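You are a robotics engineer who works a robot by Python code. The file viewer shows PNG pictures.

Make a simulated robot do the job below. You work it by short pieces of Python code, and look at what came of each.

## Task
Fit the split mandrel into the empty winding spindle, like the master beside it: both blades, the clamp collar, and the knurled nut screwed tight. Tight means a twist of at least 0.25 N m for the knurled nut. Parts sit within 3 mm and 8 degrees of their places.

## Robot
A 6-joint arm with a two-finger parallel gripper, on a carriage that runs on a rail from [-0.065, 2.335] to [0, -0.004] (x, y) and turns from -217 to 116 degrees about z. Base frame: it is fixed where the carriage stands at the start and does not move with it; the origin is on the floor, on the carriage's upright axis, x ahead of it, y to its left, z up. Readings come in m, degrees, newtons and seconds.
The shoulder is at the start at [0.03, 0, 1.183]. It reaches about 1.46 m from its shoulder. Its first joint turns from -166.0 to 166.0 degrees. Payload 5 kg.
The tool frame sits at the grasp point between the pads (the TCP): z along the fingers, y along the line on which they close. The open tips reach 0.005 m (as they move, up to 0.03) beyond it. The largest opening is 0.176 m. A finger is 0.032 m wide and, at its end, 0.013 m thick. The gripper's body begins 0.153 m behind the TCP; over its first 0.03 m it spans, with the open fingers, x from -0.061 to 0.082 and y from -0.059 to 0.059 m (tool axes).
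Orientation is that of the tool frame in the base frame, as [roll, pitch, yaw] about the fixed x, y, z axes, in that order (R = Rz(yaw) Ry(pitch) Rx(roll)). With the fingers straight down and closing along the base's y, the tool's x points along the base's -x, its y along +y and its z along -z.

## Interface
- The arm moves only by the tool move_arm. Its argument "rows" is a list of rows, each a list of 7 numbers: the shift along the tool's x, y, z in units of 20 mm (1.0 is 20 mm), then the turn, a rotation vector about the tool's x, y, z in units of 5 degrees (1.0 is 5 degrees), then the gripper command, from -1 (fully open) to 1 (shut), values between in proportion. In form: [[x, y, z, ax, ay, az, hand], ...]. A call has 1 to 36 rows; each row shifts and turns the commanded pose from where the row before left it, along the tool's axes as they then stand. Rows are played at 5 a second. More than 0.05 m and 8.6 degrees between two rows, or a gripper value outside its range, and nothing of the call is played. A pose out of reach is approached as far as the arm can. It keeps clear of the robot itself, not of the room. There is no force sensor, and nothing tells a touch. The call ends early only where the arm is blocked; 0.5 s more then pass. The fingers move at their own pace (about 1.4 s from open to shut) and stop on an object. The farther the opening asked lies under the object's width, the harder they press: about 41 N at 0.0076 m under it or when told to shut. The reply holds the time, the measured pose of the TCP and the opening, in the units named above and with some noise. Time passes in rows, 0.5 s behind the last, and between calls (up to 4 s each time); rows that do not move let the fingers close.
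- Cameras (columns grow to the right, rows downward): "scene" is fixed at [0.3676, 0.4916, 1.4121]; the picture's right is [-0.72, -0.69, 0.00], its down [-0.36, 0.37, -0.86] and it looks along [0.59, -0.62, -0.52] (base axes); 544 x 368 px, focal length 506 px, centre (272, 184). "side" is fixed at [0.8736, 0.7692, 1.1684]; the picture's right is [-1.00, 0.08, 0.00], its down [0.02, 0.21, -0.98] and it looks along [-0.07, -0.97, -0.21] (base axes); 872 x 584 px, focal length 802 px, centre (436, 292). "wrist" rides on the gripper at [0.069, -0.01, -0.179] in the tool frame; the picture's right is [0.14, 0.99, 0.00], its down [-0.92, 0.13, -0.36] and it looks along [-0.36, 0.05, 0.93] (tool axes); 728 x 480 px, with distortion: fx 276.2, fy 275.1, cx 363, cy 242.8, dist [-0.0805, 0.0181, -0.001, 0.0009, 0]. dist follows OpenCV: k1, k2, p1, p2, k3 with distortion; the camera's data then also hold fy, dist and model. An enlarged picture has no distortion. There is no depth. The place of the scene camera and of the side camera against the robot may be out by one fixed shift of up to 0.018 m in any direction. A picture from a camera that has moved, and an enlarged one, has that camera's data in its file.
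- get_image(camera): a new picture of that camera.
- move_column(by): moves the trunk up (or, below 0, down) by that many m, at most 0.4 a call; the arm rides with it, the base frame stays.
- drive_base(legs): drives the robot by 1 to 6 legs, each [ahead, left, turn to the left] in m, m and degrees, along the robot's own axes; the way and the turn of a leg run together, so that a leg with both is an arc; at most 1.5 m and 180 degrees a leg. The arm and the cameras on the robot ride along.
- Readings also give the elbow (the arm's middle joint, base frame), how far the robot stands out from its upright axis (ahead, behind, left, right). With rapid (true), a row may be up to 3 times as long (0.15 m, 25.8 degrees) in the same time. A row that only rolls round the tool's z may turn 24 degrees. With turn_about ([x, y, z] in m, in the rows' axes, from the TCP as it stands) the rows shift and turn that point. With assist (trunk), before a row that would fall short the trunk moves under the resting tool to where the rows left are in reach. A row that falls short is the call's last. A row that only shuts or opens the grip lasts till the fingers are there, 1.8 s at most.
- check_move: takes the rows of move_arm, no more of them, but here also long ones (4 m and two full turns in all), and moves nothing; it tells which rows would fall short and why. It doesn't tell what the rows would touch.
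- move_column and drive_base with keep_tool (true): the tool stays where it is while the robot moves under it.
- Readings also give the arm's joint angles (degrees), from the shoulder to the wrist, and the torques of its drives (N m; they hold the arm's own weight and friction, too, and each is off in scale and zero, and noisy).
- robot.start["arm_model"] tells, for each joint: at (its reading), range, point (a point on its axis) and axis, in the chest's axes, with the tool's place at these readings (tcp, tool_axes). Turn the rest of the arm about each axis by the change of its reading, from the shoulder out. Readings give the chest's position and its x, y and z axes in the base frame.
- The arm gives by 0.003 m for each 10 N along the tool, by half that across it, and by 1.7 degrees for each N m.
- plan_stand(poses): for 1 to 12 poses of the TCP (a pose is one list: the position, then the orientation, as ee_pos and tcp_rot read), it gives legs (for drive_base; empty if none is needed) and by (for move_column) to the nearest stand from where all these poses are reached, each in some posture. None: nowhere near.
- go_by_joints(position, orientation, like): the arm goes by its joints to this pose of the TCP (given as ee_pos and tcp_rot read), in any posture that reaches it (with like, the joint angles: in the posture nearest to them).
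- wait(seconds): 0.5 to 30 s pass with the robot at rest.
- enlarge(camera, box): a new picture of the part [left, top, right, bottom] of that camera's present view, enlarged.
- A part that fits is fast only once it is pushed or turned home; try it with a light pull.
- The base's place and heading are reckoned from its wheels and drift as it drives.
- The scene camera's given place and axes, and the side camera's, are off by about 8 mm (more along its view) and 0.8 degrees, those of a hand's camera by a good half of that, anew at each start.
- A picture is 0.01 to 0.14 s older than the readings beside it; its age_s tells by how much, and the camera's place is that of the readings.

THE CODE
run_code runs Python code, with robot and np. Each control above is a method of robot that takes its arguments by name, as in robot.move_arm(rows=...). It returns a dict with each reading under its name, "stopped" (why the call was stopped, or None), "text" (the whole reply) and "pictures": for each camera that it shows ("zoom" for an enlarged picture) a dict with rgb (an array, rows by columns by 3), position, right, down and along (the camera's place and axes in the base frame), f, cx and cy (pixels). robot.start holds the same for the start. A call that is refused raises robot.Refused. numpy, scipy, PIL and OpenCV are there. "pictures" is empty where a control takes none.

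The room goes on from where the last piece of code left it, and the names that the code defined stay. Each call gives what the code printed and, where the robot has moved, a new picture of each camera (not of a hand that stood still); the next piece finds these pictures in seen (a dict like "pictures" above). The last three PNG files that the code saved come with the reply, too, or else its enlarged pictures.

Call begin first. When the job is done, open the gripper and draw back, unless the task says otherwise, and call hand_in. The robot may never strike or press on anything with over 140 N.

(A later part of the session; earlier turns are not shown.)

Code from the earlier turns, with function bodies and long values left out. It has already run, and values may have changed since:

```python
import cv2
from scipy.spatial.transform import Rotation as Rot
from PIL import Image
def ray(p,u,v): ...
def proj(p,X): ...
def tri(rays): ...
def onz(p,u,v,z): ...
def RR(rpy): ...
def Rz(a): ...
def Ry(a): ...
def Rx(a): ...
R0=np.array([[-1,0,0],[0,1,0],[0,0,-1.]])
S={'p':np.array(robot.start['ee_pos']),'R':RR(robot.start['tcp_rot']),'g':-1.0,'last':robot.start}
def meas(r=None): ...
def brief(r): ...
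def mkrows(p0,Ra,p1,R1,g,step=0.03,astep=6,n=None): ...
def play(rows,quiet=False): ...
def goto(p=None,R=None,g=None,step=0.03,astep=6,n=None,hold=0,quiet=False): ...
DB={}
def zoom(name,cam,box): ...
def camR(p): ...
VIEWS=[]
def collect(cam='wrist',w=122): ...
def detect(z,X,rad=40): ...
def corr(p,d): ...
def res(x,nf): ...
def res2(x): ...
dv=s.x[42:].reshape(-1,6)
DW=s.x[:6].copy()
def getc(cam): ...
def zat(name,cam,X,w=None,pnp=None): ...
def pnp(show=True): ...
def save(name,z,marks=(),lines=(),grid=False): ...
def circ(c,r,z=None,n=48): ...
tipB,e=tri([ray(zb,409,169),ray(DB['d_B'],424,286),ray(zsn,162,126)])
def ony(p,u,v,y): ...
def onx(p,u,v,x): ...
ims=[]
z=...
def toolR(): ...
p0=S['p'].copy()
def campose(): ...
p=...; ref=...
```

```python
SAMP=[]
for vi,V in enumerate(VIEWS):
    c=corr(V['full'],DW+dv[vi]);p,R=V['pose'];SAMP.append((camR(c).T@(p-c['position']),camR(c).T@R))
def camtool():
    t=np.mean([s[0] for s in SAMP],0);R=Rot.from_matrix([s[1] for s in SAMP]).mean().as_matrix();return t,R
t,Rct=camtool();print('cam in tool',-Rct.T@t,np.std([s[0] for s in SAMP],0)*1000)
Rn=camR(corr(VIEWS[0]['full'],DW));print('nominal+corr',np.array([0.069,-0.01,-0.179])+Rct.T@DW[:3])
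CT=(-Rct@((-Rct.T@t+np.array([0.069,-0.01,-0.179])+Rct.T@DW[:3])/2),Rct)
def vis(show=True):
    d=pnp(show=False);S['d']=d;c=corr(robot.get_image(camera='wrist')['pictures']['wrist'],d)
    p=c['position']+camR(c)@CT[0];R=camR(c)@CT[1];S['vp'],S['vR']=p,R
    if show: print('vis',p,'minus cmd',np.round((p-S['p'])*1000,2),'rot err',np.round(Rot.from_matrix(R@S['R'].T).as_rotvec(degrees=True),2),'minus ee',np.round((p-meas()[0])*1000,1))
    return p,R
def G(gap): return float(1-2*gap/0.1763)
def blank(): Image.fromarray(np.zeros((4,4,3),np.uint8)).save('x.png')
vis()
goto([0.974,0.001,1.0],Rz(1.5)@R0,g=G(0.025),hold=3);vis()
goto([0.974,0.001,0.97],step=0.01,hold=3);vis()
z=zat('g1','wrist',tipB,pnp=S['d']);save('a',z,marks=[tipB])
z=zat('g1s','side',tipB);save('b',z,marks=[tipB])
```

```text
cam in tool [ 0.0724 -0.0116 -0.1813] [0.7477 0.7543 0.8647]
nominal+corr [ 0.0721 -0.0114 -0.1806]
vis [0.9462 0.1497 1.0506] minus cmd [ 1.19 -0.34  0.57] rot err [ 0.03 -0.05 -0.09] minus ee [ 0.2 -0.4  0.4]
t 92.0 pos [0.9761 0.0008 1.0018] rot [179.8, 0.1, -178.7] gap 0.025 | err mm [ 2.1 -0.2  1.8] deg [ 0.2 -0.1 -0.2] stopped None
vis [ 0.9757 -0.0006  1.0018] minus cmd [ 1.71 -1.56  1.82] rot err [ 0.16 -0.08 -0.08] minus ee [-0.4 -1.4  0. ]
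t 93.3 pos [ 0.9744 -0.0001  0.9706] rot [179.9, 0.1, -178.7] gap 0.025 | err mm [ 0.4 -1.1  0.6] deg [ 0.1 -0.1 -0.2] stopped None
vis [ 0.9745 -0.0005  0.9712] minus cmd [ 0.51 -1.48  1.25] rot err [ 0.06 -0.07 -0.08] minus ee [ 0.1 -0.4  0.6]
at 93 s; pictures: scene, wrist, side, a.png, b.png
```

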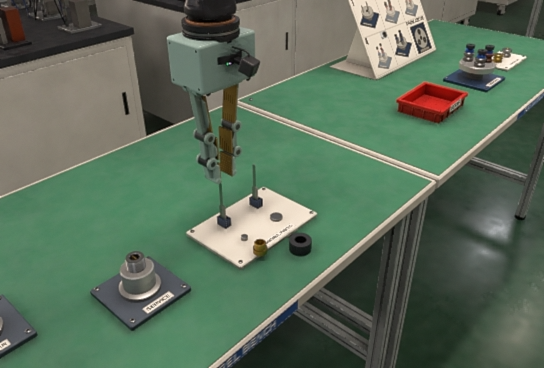

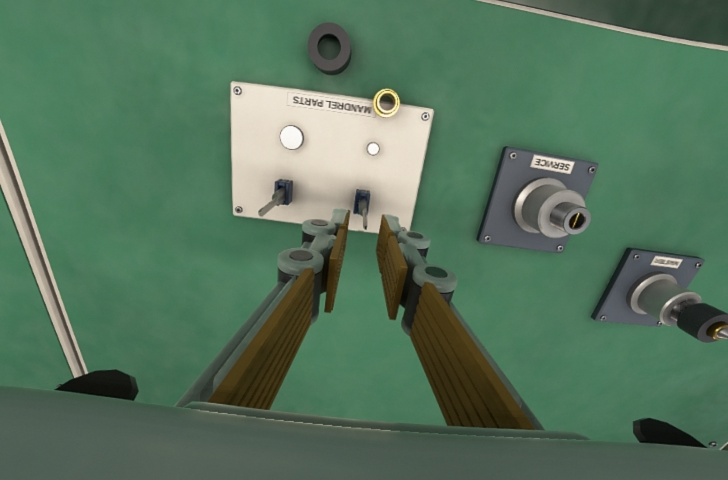

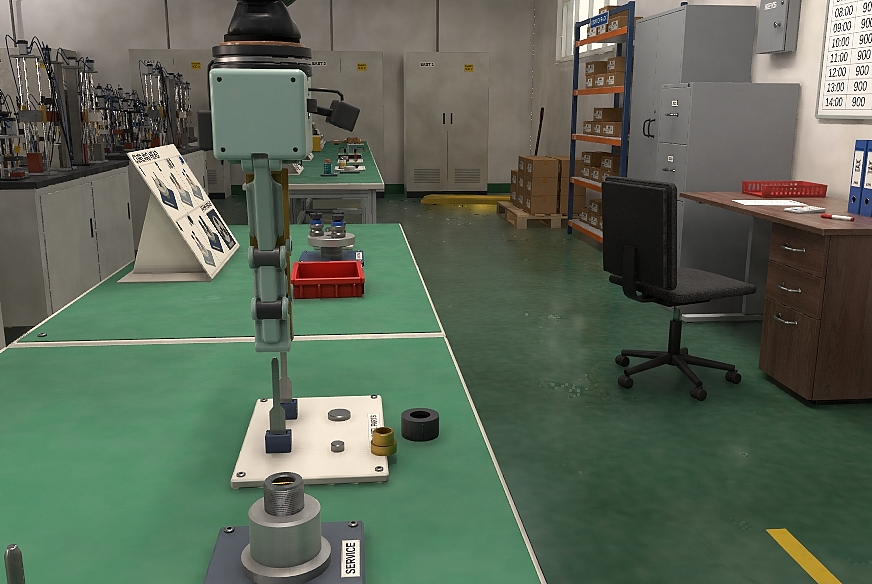

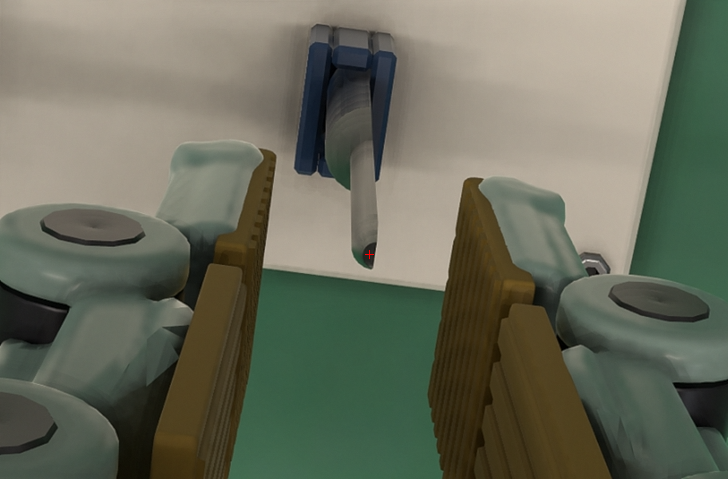

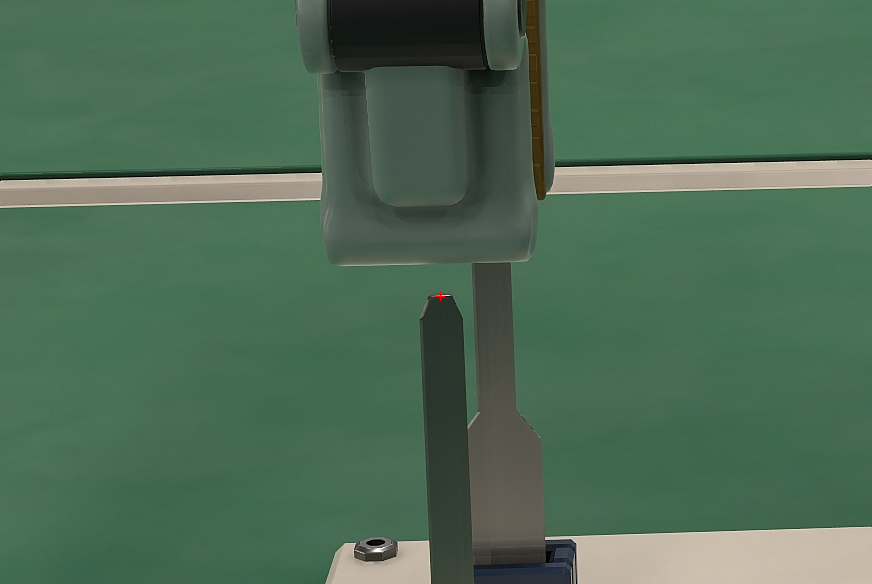

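```python
def servo(pt,R=None,tol=0.0005,it=5,step=0.008,w=(1,1,0.6),show=True):
    pt=np.array(pt,float)
    p,_=vis(False)
    for i in range(it):
        e=pt-p
        if i>0 and np.linalg.norm(e*w)<tol: break
        goto(S['p']+e*(1 if i==0 else 0.8),R,step=step,hold=3,quiet=True);p,_=vis(False)
        if show: print(' servo',i,'err',np.round((p-pt)*1000,2))
    return p
servo([0.9752,0.0010,0.935])
goto(g=G(0.010),n=1,hold=2)
vis()
goto(g=1.0,n=1,hold=4);vis()
z=zat('g2','wrist',[0.975,0.001,0.88],pnp=S['d']);save('a',z)
z=zat('g2s','side',[0.975,0.001,0.875],w=200);save('b',z)
```

```text
servo 0 err [-0.34  0.88 -0.38]
 servo 1 err [0.35 0.1  0.54]
t 97.1 pos [0.976  0.0018 0.9352] rot [179.9, 0.1, -178.7] gap 0.0099 | err mm [1.1 0.  1.2] deg [ 0.1 -0.1 -0.2] stopped None
vis [0.9755 0.0011 0.9355] minus cmd [ 0.62 -0.66  1.47] rot err [ 0.08 -0.05 -0.08] minus ee [-0.5 -0.7  0.3]
t 98.7 pos [0.976  0.0018 0.935 ] rot [179.9, 0.1, -178.7] gap 0.003 | err mm [1.1 0.  1. ] deg [ 0.1 -0.1 -0.2] stopped None
vis [0.9755 0.0011 0.9354] minus cmd [ 0.61 -0.7   1.34] rot err [ 0.08 -0.04 -0.08] minus ee [-0.5 -0.7  0.4]
at 99 s; pictures: scene, wrist, side, a.png, b.png
```

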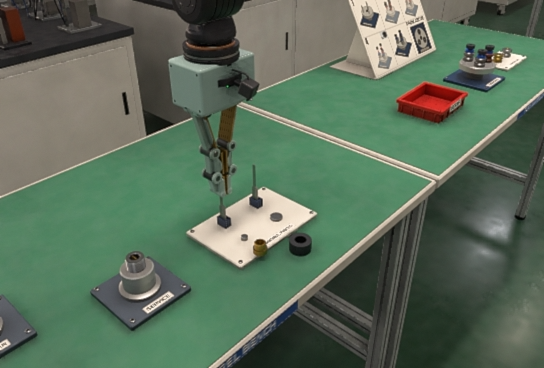

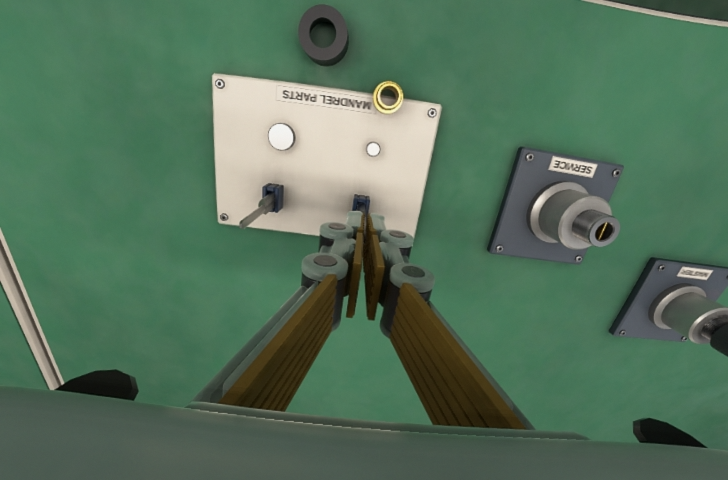

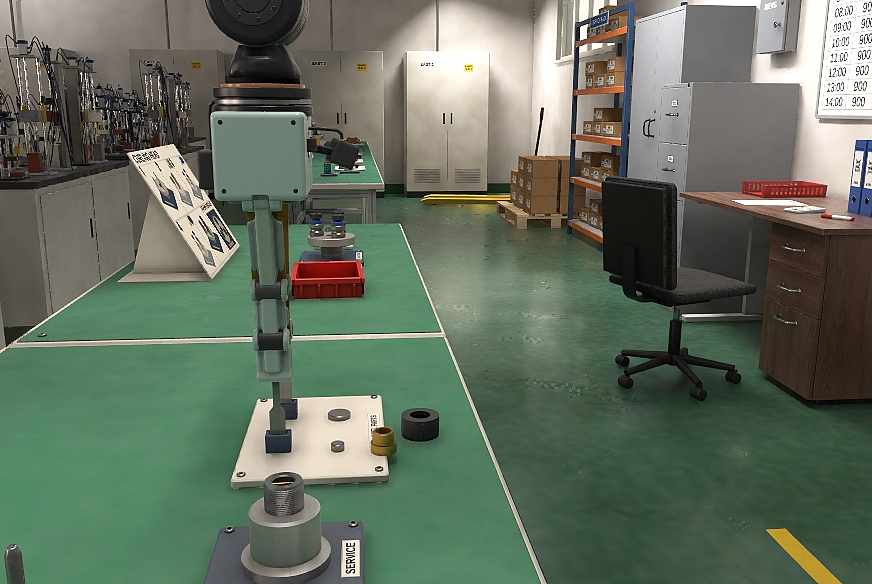

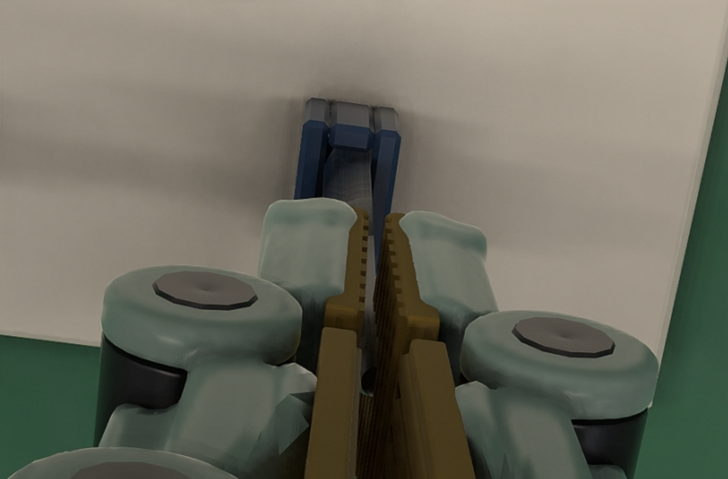

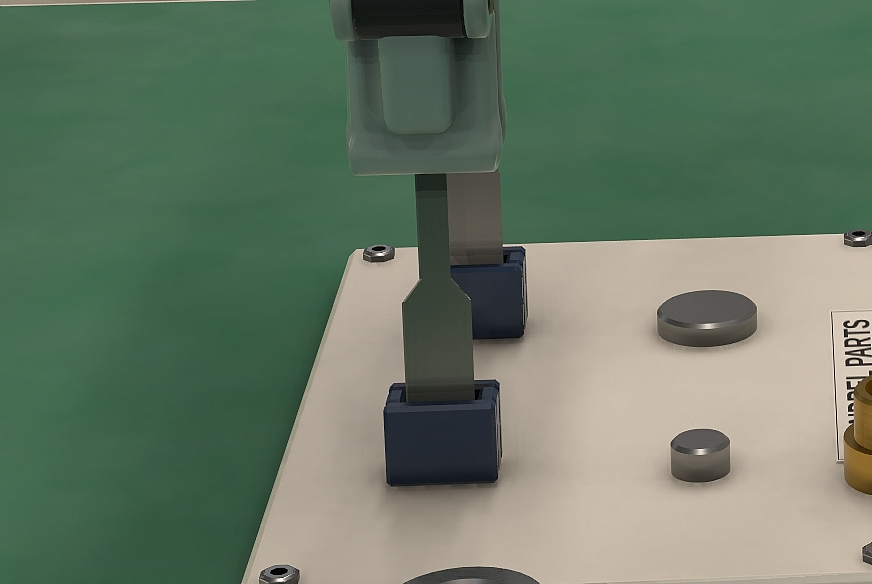

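```python
goto(S['p']+[0,0,0.03],step=0.003,hold=2)
goto(S['p']+[0,0,0.06],step=0.01,hold=3);p,R=vis()
z=zat('h1','wrist',p+[0,0,-0.08],pnp=S['d']);save('a',z)
z=zat('h1s','side',p+[0,0,-0.07]);save('b',z)
z=zat('h1c','scene',p+[0,0,-0.07]);save('c',z)
```

```text
t 101.2 pos [0.9769 0.0021 0.9635] rot [179.9, 0.1, -178.7] gap 0.003 | err mm [ 2.   0.3 -0.5] deg [ 0.1 -0.1 -0.2] stopped None
t 103.1 pos [0.9746 0.0002 1.0252] rot [179.9, 0.1, -178.7] gap 0.003 | err mm [-0.3 -1.6  1.2] deg [ 0.1 -0.1 -0.2] stopped None
vis [0.9748 0.0008 1.0247] minus cmd [-0.11 -0.97  0.63] rot err [ 0.07 -0.07 -0.09] minus ee [ 0.2  0.6 -0.5]
at 103 s; pictures: scene, wrist, side, a.png, b.png, c.png
```

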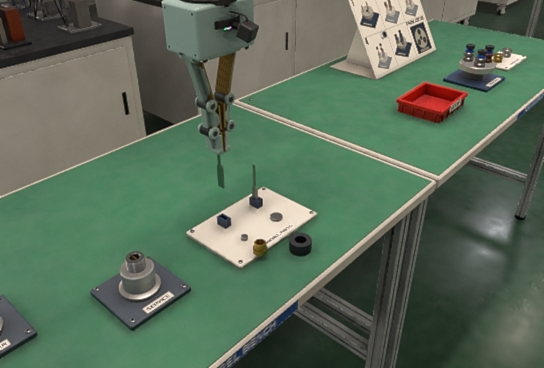

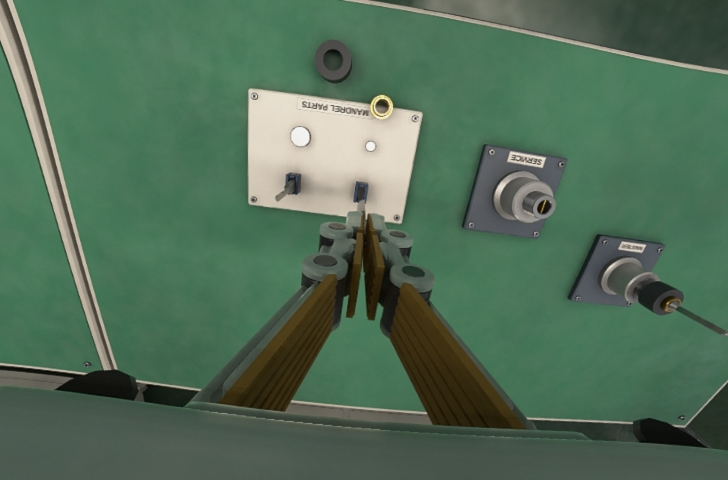

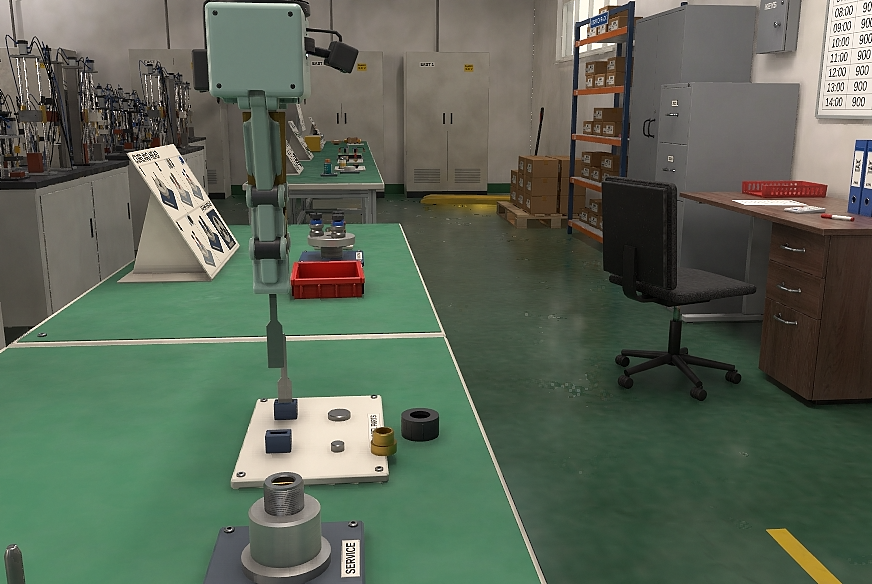

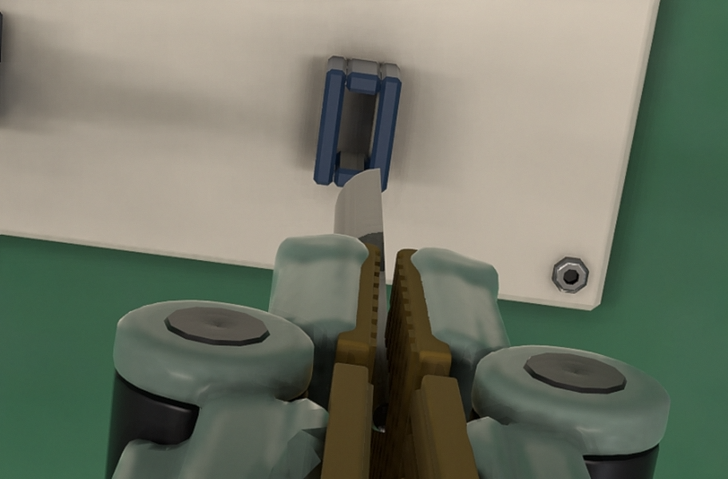

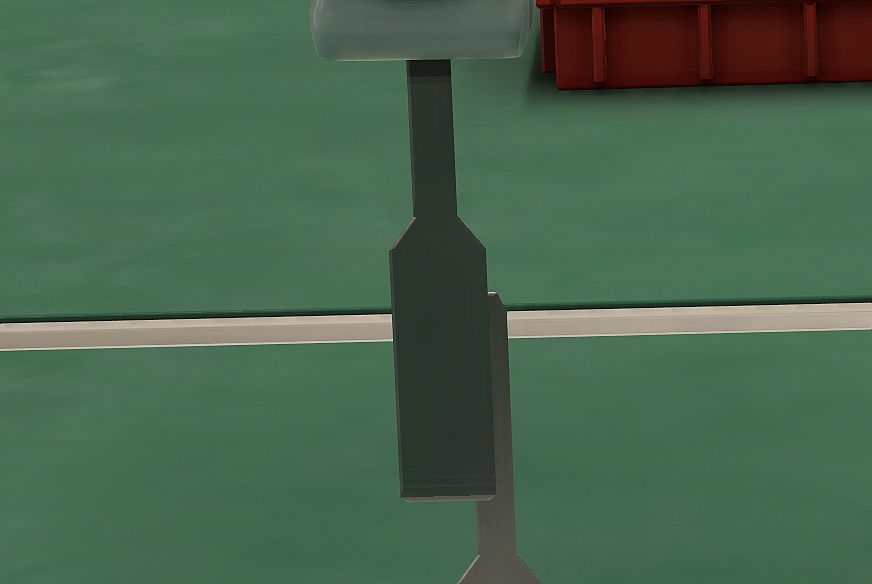

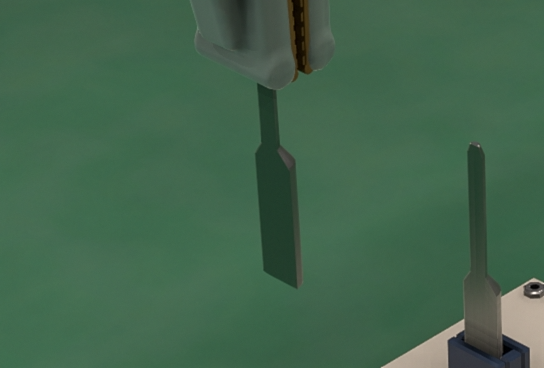

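```python
w,s_,c_=DB['h1'],DB['h1s'],DB['h1c'];p,R=S['vp'],S['vR']
def T(X): return np.round(R.T@(X-p)*1000,2)
X1,e=tri([ray(s_,495,495),ray(c_,297,288),ray(w,380,169)]);print('bottom -x',X1,T(X1),e)
X2,e=tri([ray(s_,401,497),ray(c_,264,270)]);print('bottom +x',X2,T(X2),e)
X3,e=tri([ray(s_,485.5,248.5),ray(c_,289,169),ray(w,383,233)]);print('sh -x',X3,T(X3),e)
X4,e=tri([ray(s_,389.5,250),ray(c_,255.5,153)]);print('sh +x',X4,T(X4),e)
X,e=tri([ray(s_,495,495),ray(w,380,169)]);print(T(X),e)
def big(z,box,k=4,name='a',marks=()):
    l,t,r,b=box;im=cv2.resize(z['rgb'][t:b,l:r],None,fx=k,fy=k,interpolation=cv2.INTER_CUBIC)
    im=np.clip(255*(im/255.)**0.7,0,255).astype(np.uint8)
    for X in marks:
        u,v=(proj(z,X)-[l,t]+0.5)*k-0.5;cv2.drawMarker(im,(int(round(u)),int(round(v))),(255,0,0),cv2.MARKER_CROSS,11,1)
    return im
Image.fromarray(np.hstack([big(w,(310,150,430,290),marks=[X1,X2,X3,X4]),big(c_,(220,160,340,300),marks=[X1,X2,X3,X4]),big(s_,(390,400,510,540),marks=[X1,X2])])).save('a.png')
```

```text
bottom -x [0.9667 0.001  0.92  ] [  8.27   0.3  104.66] [6.585800790709108e-05, 0.00010493582044535587, 9.034532550989827e-05]
bottom +x [0.9823 0.0009 0.9199] [ -7.31  -0.17 104.81] [7.865504829190536e-06, 7.865504829211466e-06]
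sh -x [0.9667 0.0011 0.963 ] [ 8.19  0.38 61.66] [0.0002198226661381075, 0.0001723599350924686, 9.165066261689457e-05]
sh +x [0.9822 0.0011 0.9627] [-7.35  0.   61.95] [0.00011283919384916926, 0.00011283919384950988]
[  8.25   0.37 104.69] [4.535267660139058e-05, 4.535267660119282e-05]
at 103 s; pictures: a.png
```

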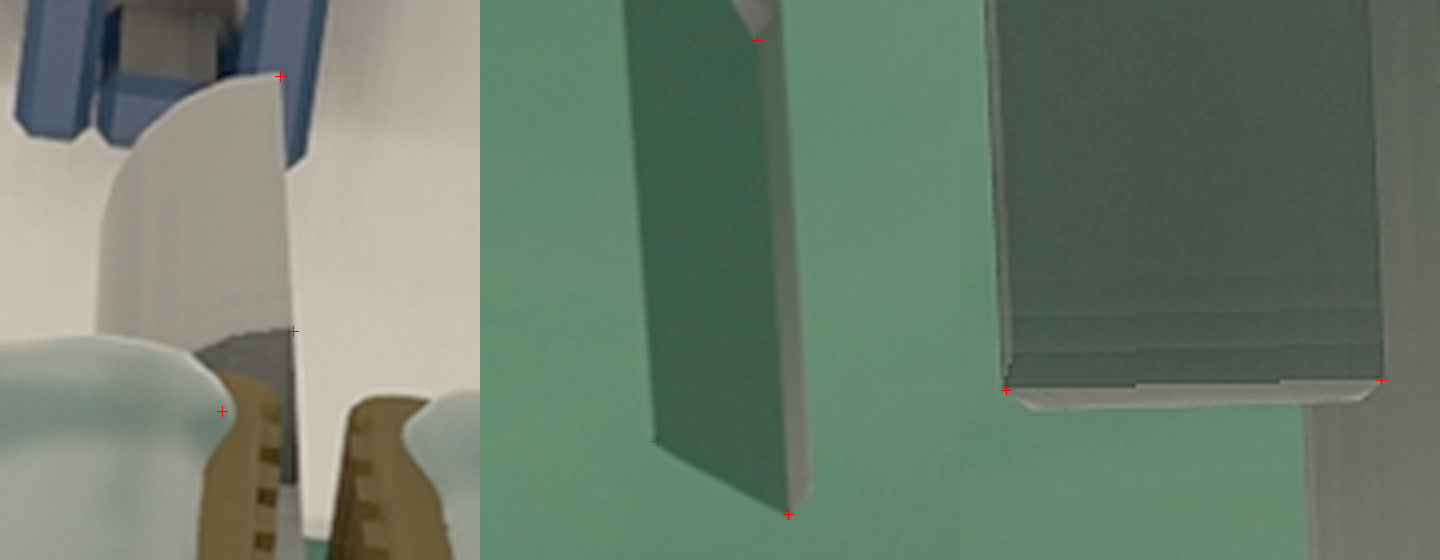

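```python
SPT=np.array([0.9446,0.2119,0.8995])
goto([0.9445,0.211,1.03],Rz(2.4)@R0,step=0.02,hold=3);vis()
servo([0.9451,0.2104,1.008],step=0.005)
p,R=vis()
def look(X,pre='k',marks=(),lines=()):
    w=zat(pre+'w','wrist',X,pnp=S['d']);s_=zat(pre+'s','side',X);c_=zat(pre+'c','scene',X)
    out=[]
    for z,k,hw in ((w,3,80),(s_,1.5,160),(c_,3,80)):
        u,v=proj(z,X);H,W=z['rgb'].shape[:2];l=int(np.clip(u-hw,0,W-2*hw));t=int(np.clip(v-hw,0,H-2*hw))
        im=big(z,(l,t,l+2*hw,t+2*hw),k=k,marks=marks)
        for L in lines:
            pts=np.array([(proj(z,Y)-[l,t]+0.5)*k-0.5 for Y in L]);cv2.polylines(im,[np.round(pts*16).astype(np.int32)],False,(255,0,255),1,cv2.LINE_AA,4)
        out.append(im);z['crop']=(l,t,k)
    Image.fromarray(np.hstack(out)).save(pre+'.png');return w,s_,c_
def cray(z,u,v,panel):
    l,t,k=z['crop'];return ray(z,(u-480*panel+0.5)/k-0.5+l,(v+0.5)/k-0.5+t)
B1=np.array([8.27,0.3,104.7])/1000;B2=np.array([-7.31,-0.1,104.7])/1000
w,s_,c_=look(SPT+[0,0,0.003],marks=[p+R@B1,p+R@B2]);print(p+R@B1,p+R@B2)
```

```text
t 106.0 pos [0.9476 0.2103 1.0292] rot [179.7, 0.2, -177.7] gap 0.003 | err mm [ 3.1 -0.7 -0.8] deg [ 0.31 -0.19 -0.1 ] stopped None
vis [0.947  0.2101 1.0295] minus cmd [ 2.54 -0.88 -0.48] rot err [ 0.3  -0.22 -0.1 ] minus ee [-0.6 -0.2  0.3]
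 servo 0 err [-1.05 -0.47 -0.21]
 servo 1 err [-0.27  0.35  0.73]
 servo 2 err [-0.27  0.37  0.76]
 servo 3 err [-0.25  0.33 -0.36]
vis [0.9449 0.2107 1.0076] minus cmd [ 1.04 -0.35  0.17] rot err [ 0.23 -0.2  -0.1 ] minus ee [ 0.1 -1.1  0.5]
[0.9369 0.2111 0.9029] [0.9525 0.2113 0.903 ]
at 110 s; pictures: scene, wrist, side, k.png
```

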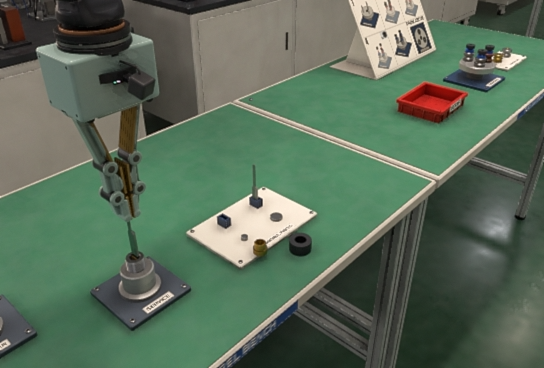

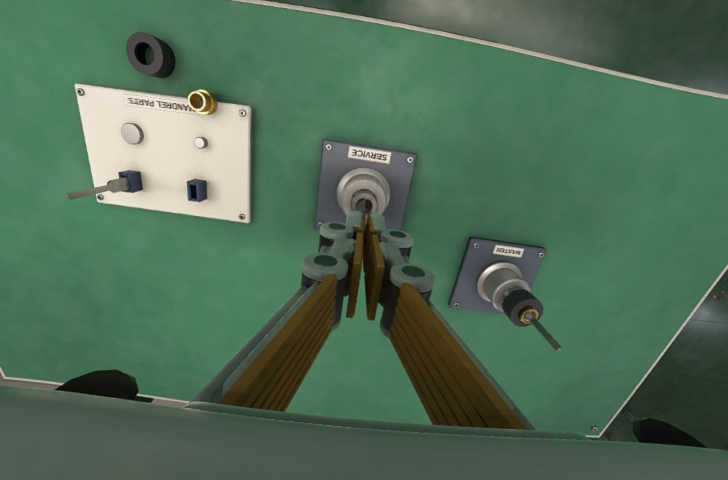

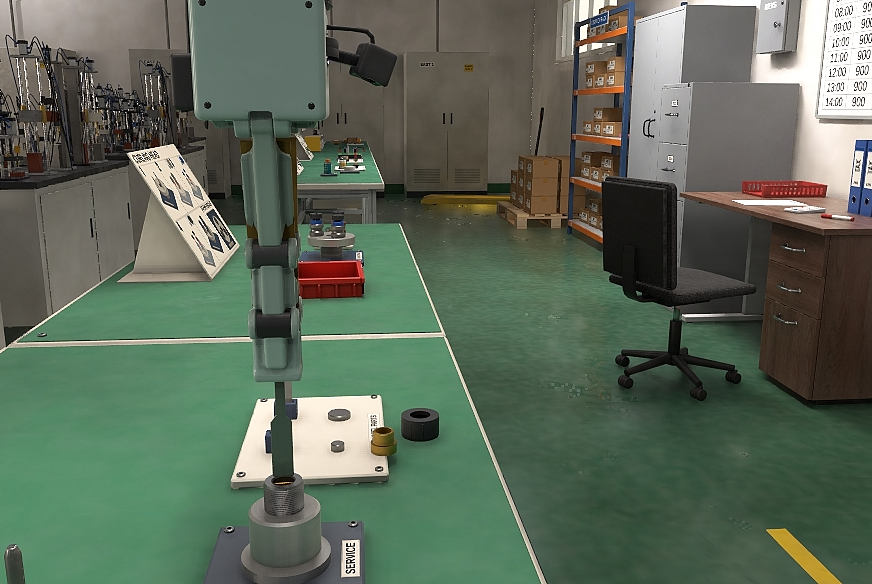

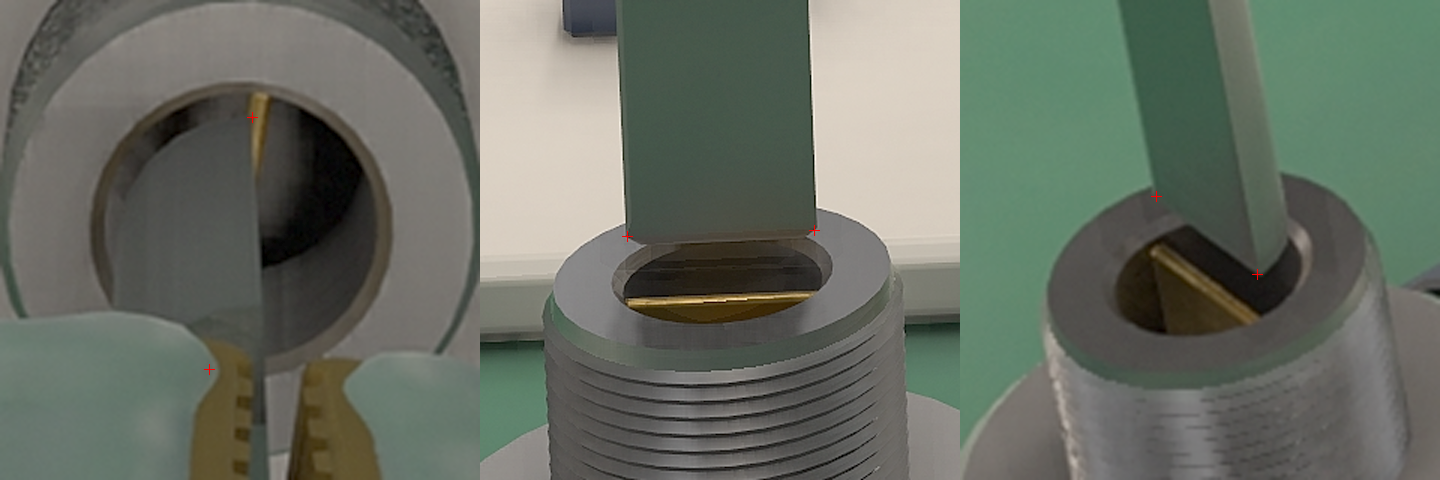

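```python
goto(S['p']+[0,-0.0007,-0.0015],hold=3,quiet=True);p,R=vis();print(p+R@B1,p+R@B2)
goto(S['p']+[0,0,-0.0025],step=0.001,hold=3,quiet=True);p,R=vis();print(p+R@B1,p+R@B2)
goto(S['p']+[0,0,-0.003],step=0.001,hold=3,quiet=True);p,R=vis();print(p+R@B1,p+R@B2)
B3=np.array([8.19,0.38,61.66])/1000;B4=np.array([-7.35,0,61.9])/1000
print(S['last']['joint torques'])
w,s_,c_=look(SPT+[0,0,0.003],marks=[p+R@B1,p+R@B2])
save('a',zat('t','side',SPT+[0,0,0.03]),marks=[p+R@b for b in (B1,B2,B3,B4)])
```

```text
vis [0.9451 0.2103 1.0061] minus cmd [ 1.23 -0.02  0.14] rot err [ 0.22 -0.24 -0.1 ] minus ee [-1.   0.3  0.9]
[0.9372 0.2107 0.9014] [0.9528 0.2109 0.9014]
vis [0.945  0.2104 1.0045] minus cmd [ 1.19 -0.01  1.03] rot err [ 0.23 -0.24 -0.1 ] minus ee [ 0.5 -0.4  0.7]
[0.9372 0.2107 0.8998] [0.9528 0.211  0.8998]
vis [0.9452 0.2099 1.001 ] minus cmd [ 1.38 -0.46  0.51] rot err [ 0.14 -0.24 -0.09] minus ee [-0.3 -1.3  1.3]
[0.9374 0.2101 0.8962] [0.953  0.2104 0.8963]
[0.22, -78.13, 5.64, -25.49, -0.44, 0.02, 0.27]
at 114 s; pictures: scene, wrist, side, k.png, a.png
```

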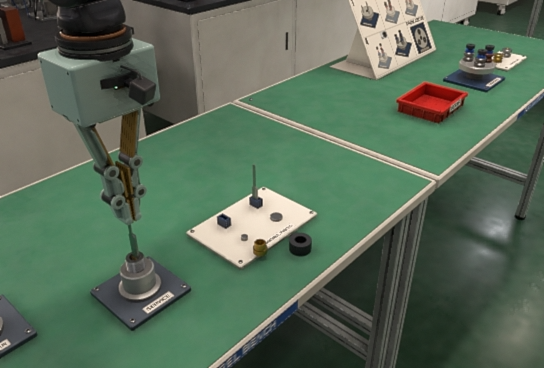

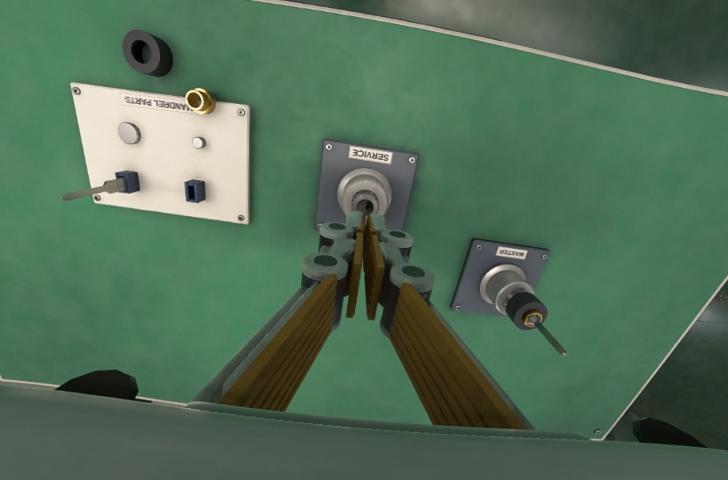

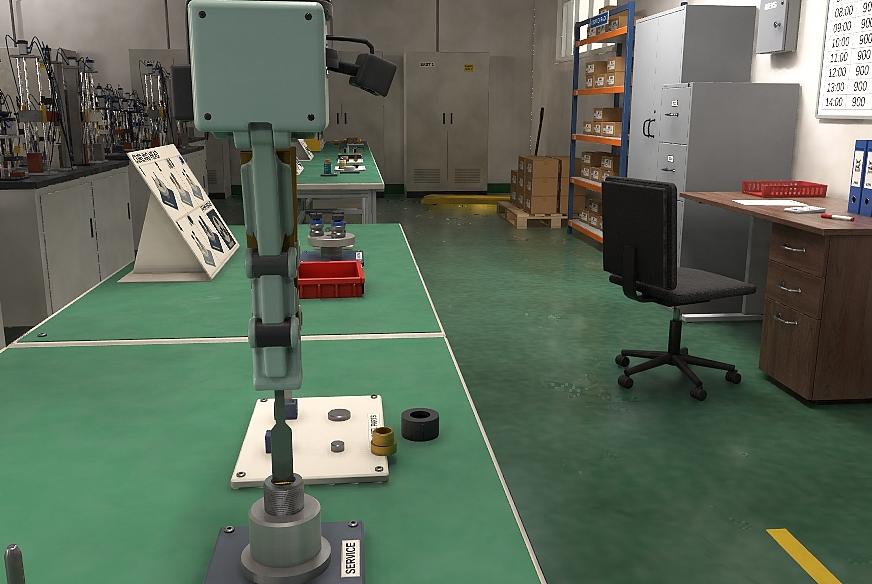

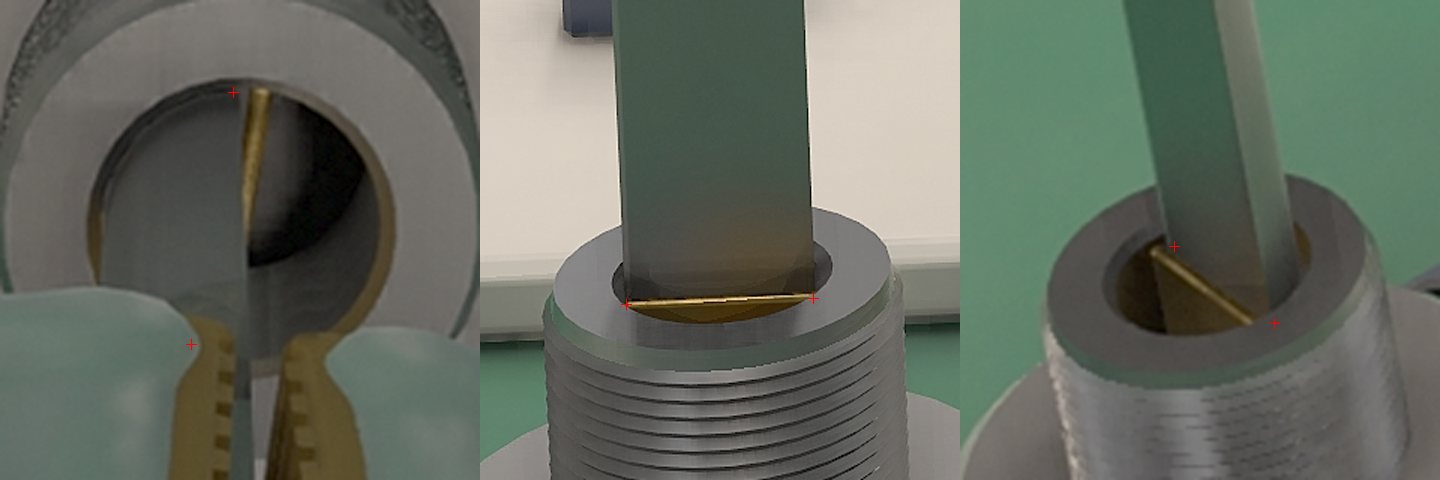

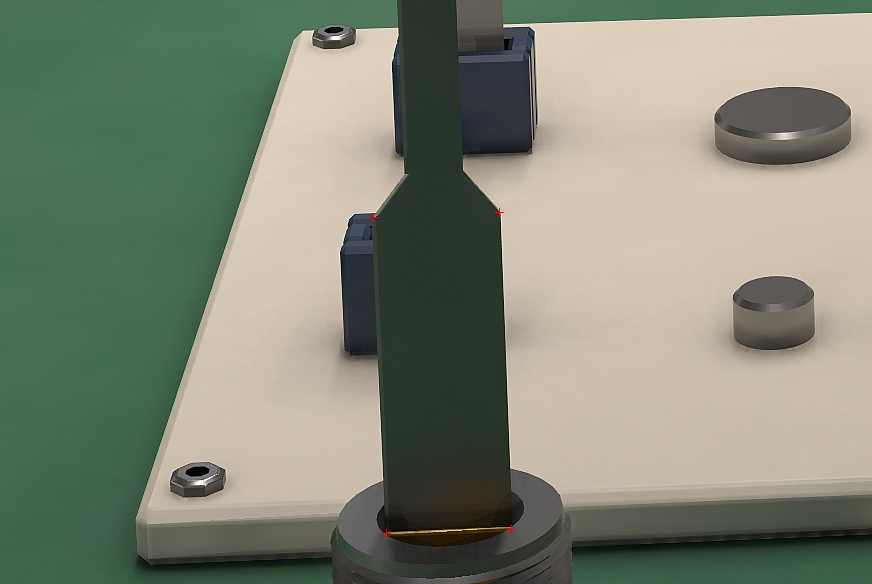

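```python
goto(S['p']+[-0.0003,0.0005,-0.006],step=0.001,hold=3,quiet=True);p,R=vis();print(S['last']['joint torques'])
goto(S['p']+[0,0,-0.008],step=0.001,hold=3,quiet=True);p,R=vis();print(S['last']['joint torques'])
save('a',zat('t','side',SPT+[0,0,0.03]),marks=[p+R@b for b in (B1,B2,B3,B4)])
goto(S['p']+[0,0,-0.004],step=0.001,hold=3,quiet=True);p,R=vis();print(S['last']['joint torques'])
save('b',zat('t2','side',SPT+[0,0,0.03]),marks=[p+R@b for b in (B1,B2,B3,B4)])
print(p+R@B3)
```

```text
vis [0.945  0.2101 0.9939] minus cmd [ 1.5  -0.74 -0.58] rot err [ 0.01 -0.28 -0.1 ] minus ee [-0.7 -1.2  0.2]
[-1.26, -78.47, 5.28, -24.48, -0.13, 0.07, 0.28]
vis [0.9454 0.2107 0.9869] minus cmd [ 1.91 -0.14  0.44] rot err [-0.03 -0.22 -0.1 ] minus ee [ 0.8 -0.5 -0.7]
[-1.58, -78.36, 5.4, -24.02, -0.09, 0.09, 0.38]
vis [0.9453 0.2108 0.9833] minus cmd [ 1.79 -0.1   0.82] rot err [-0.02 -0.32 -0.1 ] minus ee [0.3 0.1 0.3]
[-1.34, -75.87, 5.32, -22.5, -0.15, 0.0, 0.37]
[0.9375 0.2108 0.9216]
at 120 s; pictures: scene, wrist, side, a.png, b.png
```

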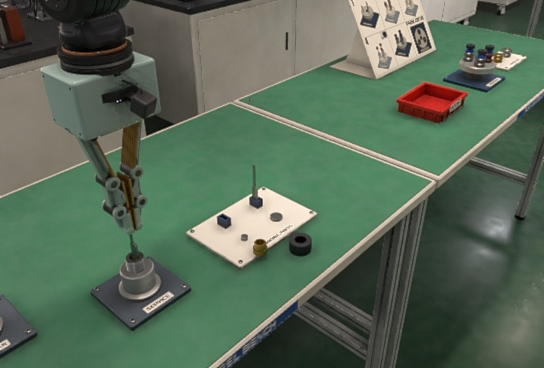

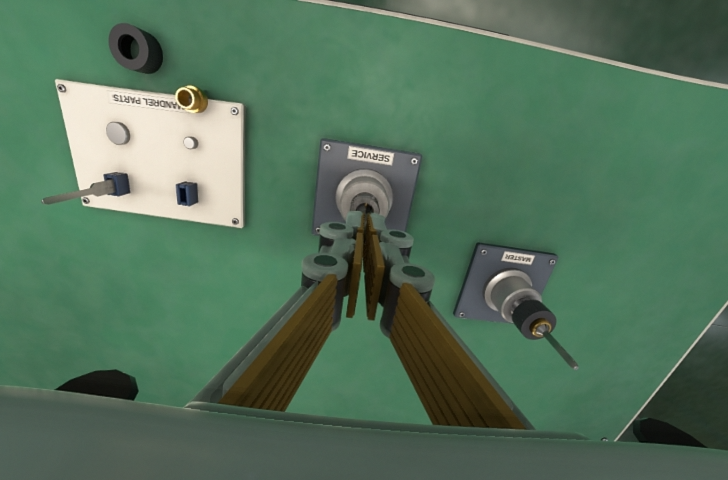

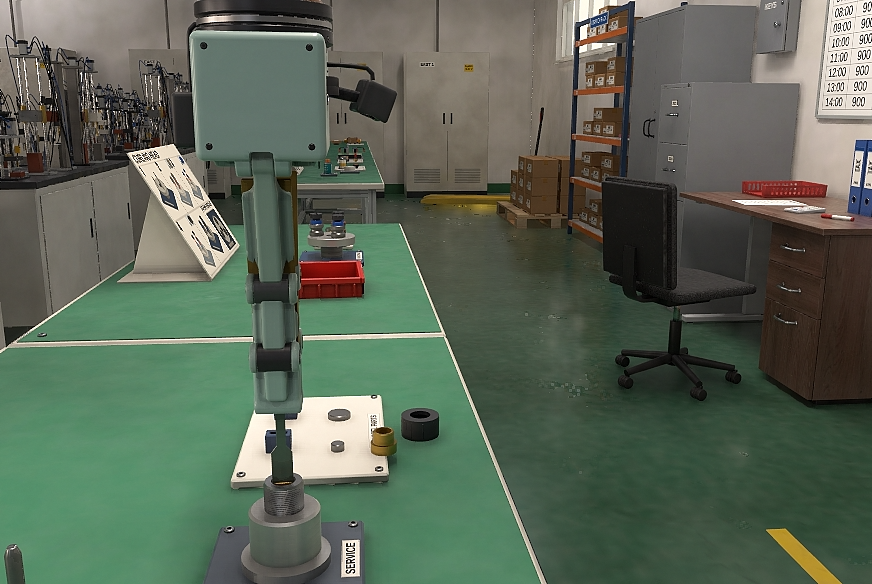

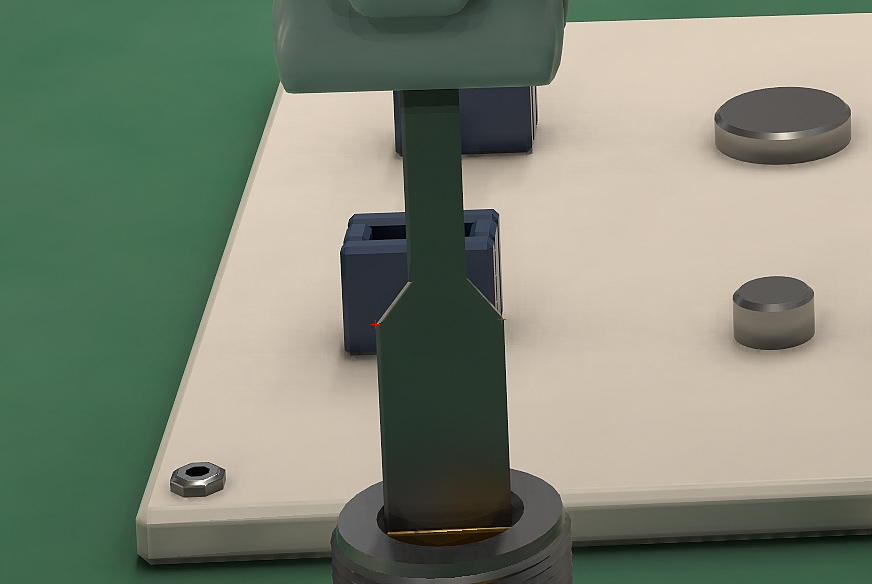

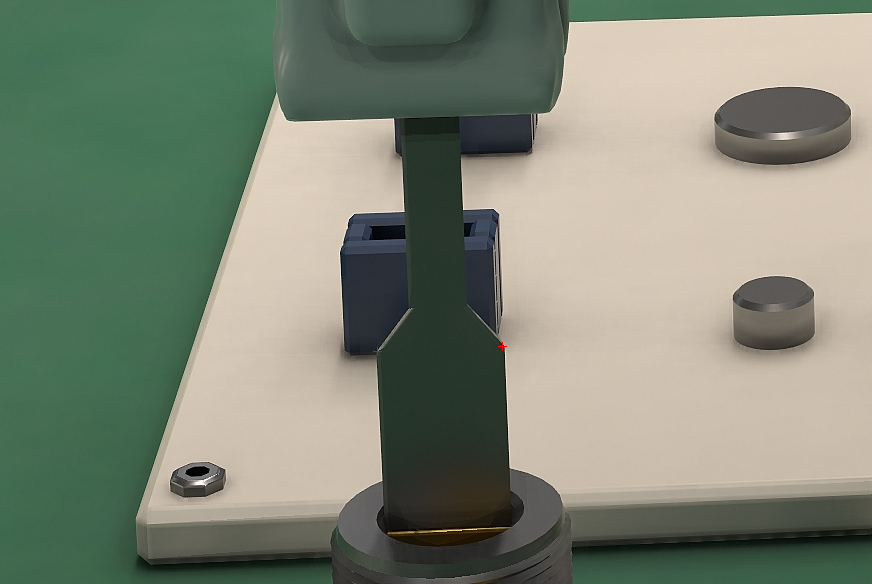

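```python
goto(S['p']+[0,0,-0.003],step=0.001,hold=3,quiet=True);p,R=vis();print(S['last']['joint torques'])
save('b',zat('t3','side',SPT+[0,0,0.03]),marks=[p+R@b for b in (B1,B2,B3,B4)])
print(p+R@B3)
```

```text
vis [0.9453 0.2109 0.9832] minus cmd [1.74 0.02 3.74] rot err [-0.02 -0.35 -0.11] minus ee [0.3 0.1 0.3]
[-1.14, -69.9, 5.79, -19.79, -0.16, -0.04, 0.34]
[0.9374 0.2109 0.9215]
at 121 s; pictures: scene, wrist, side, b.png
```

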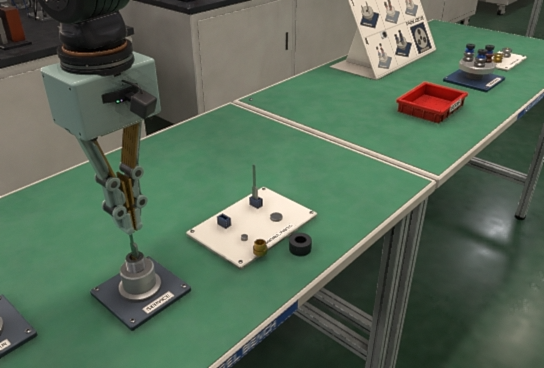

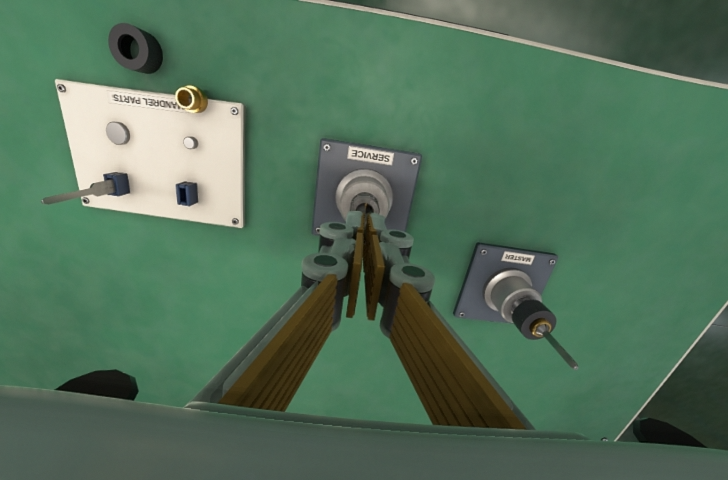

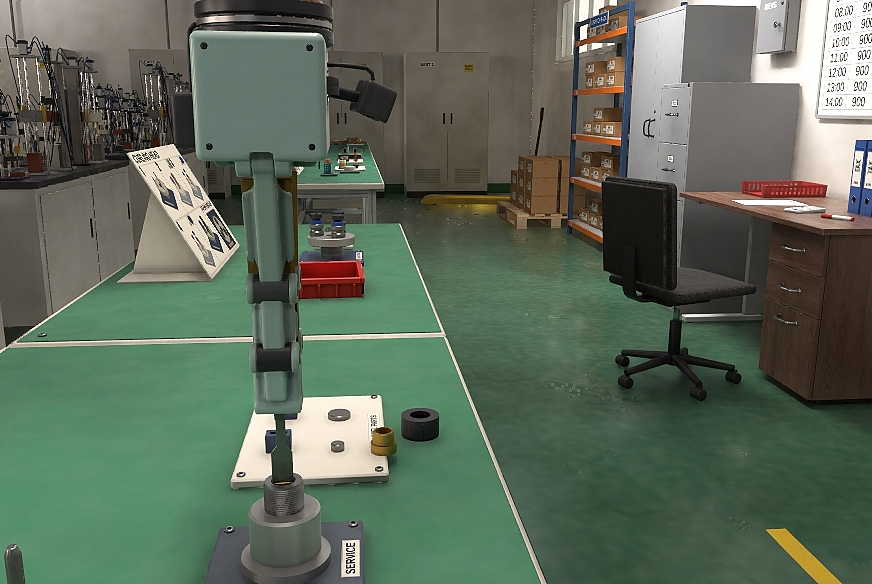

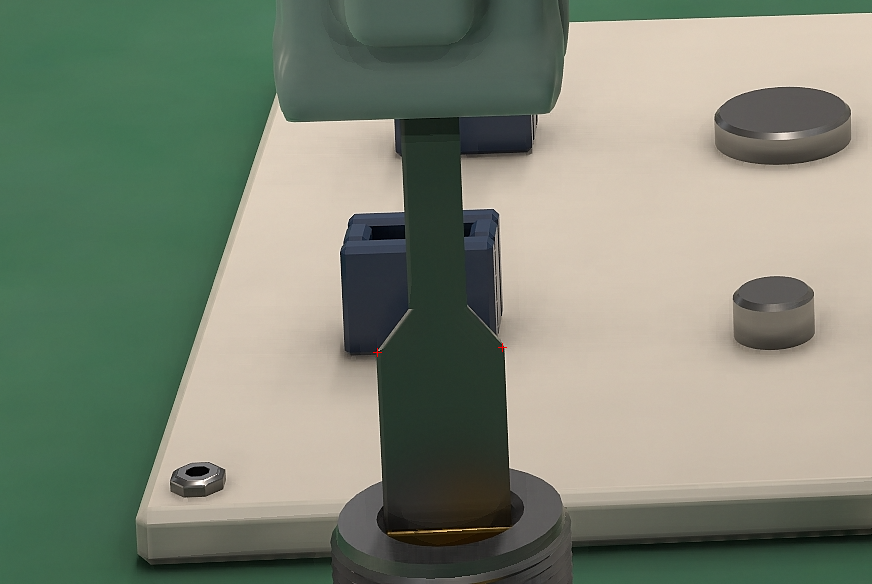

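```python
goto(S['p']+[0,0,0.003],step=0.001,hold=1,quiet=True)
goto(g=G(0.022),n=1,hold=3)
goto(S['p']+[0,0,0.06],step=0.008,hold=3);p,R=vis()
w,s_,c_=look(np.array([0.9446,0.2115,0.975]))
rows=mkrows(S['p'],S['R'],S['p'],Rz(90)@R0,S['g'],n=4)+mkrows(S['p'],Rz(90)@R0,S['p'],Rz(181.5)@R0,S['g'],n=4)
print(robot.check_move(rows=rows)['text']);print(S['last']['text'])
save('a',zat('t3','side',SPT+[0,0,0.04],w=170))
```

```text
t 123.4 pos [0.9445 0.2118 0.9814] rot [-179.9, 0.3, -177.8] gap 0.0221 | err mm [ 1.   0.9 -1.1] deg [-0.09 -0.3  -0.2 ] stopped None
t 125.7 pos [0.9457 0.211  1.0405] rot [-179.9, 0.3, -177.8] gap 0.0221 | err mm [ 2.2  0.1 -2. ] deg [-0.09 -0.3  -0.2 ] stopped None
vis [0.9457 0.2105 1.0409] minus cmd [ 2.2  -0.38 -1.53] rot err [-0.03 -0.33 -0.1 ] minus ee [ 0.  -0.5  0.4]
every row is in reach
time_s: 125.7
ee_pos: [0.9457, 0.211, 1.0405]
tcp_rot: [-179.9, 0.3, -177.8]
finger_gap: 0.0221
joint angles: [-13.0, 48.2, 0.0, 73.6, -0.1, 57.9, 10.8]
joint torques: [-1.96, -76.77, 5.71, -25.04, -0.1, 0.3, 0.41]
elbow: [0.5308, 0.1143, 1.582]
joints allow a turn about the tool's z of: [160.0, -180.0]
trunk travel left (down, up): [-0.15, 0.2]
robot x, y, heading: [-0.0031, 0.0003, 0.0]
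stands out: [1.006, 0.247, 2.569, 0.247]
chest position: [-0.0004, -0.0004, 1.1829]
chest axes: [[1.0, 0.0, -0.0001], [0.0, 1.0, 0.0], [0.0001, 0.0, 1.0]]
at 126 s; pictures: scene, wrist, side, k.png, a.png
```

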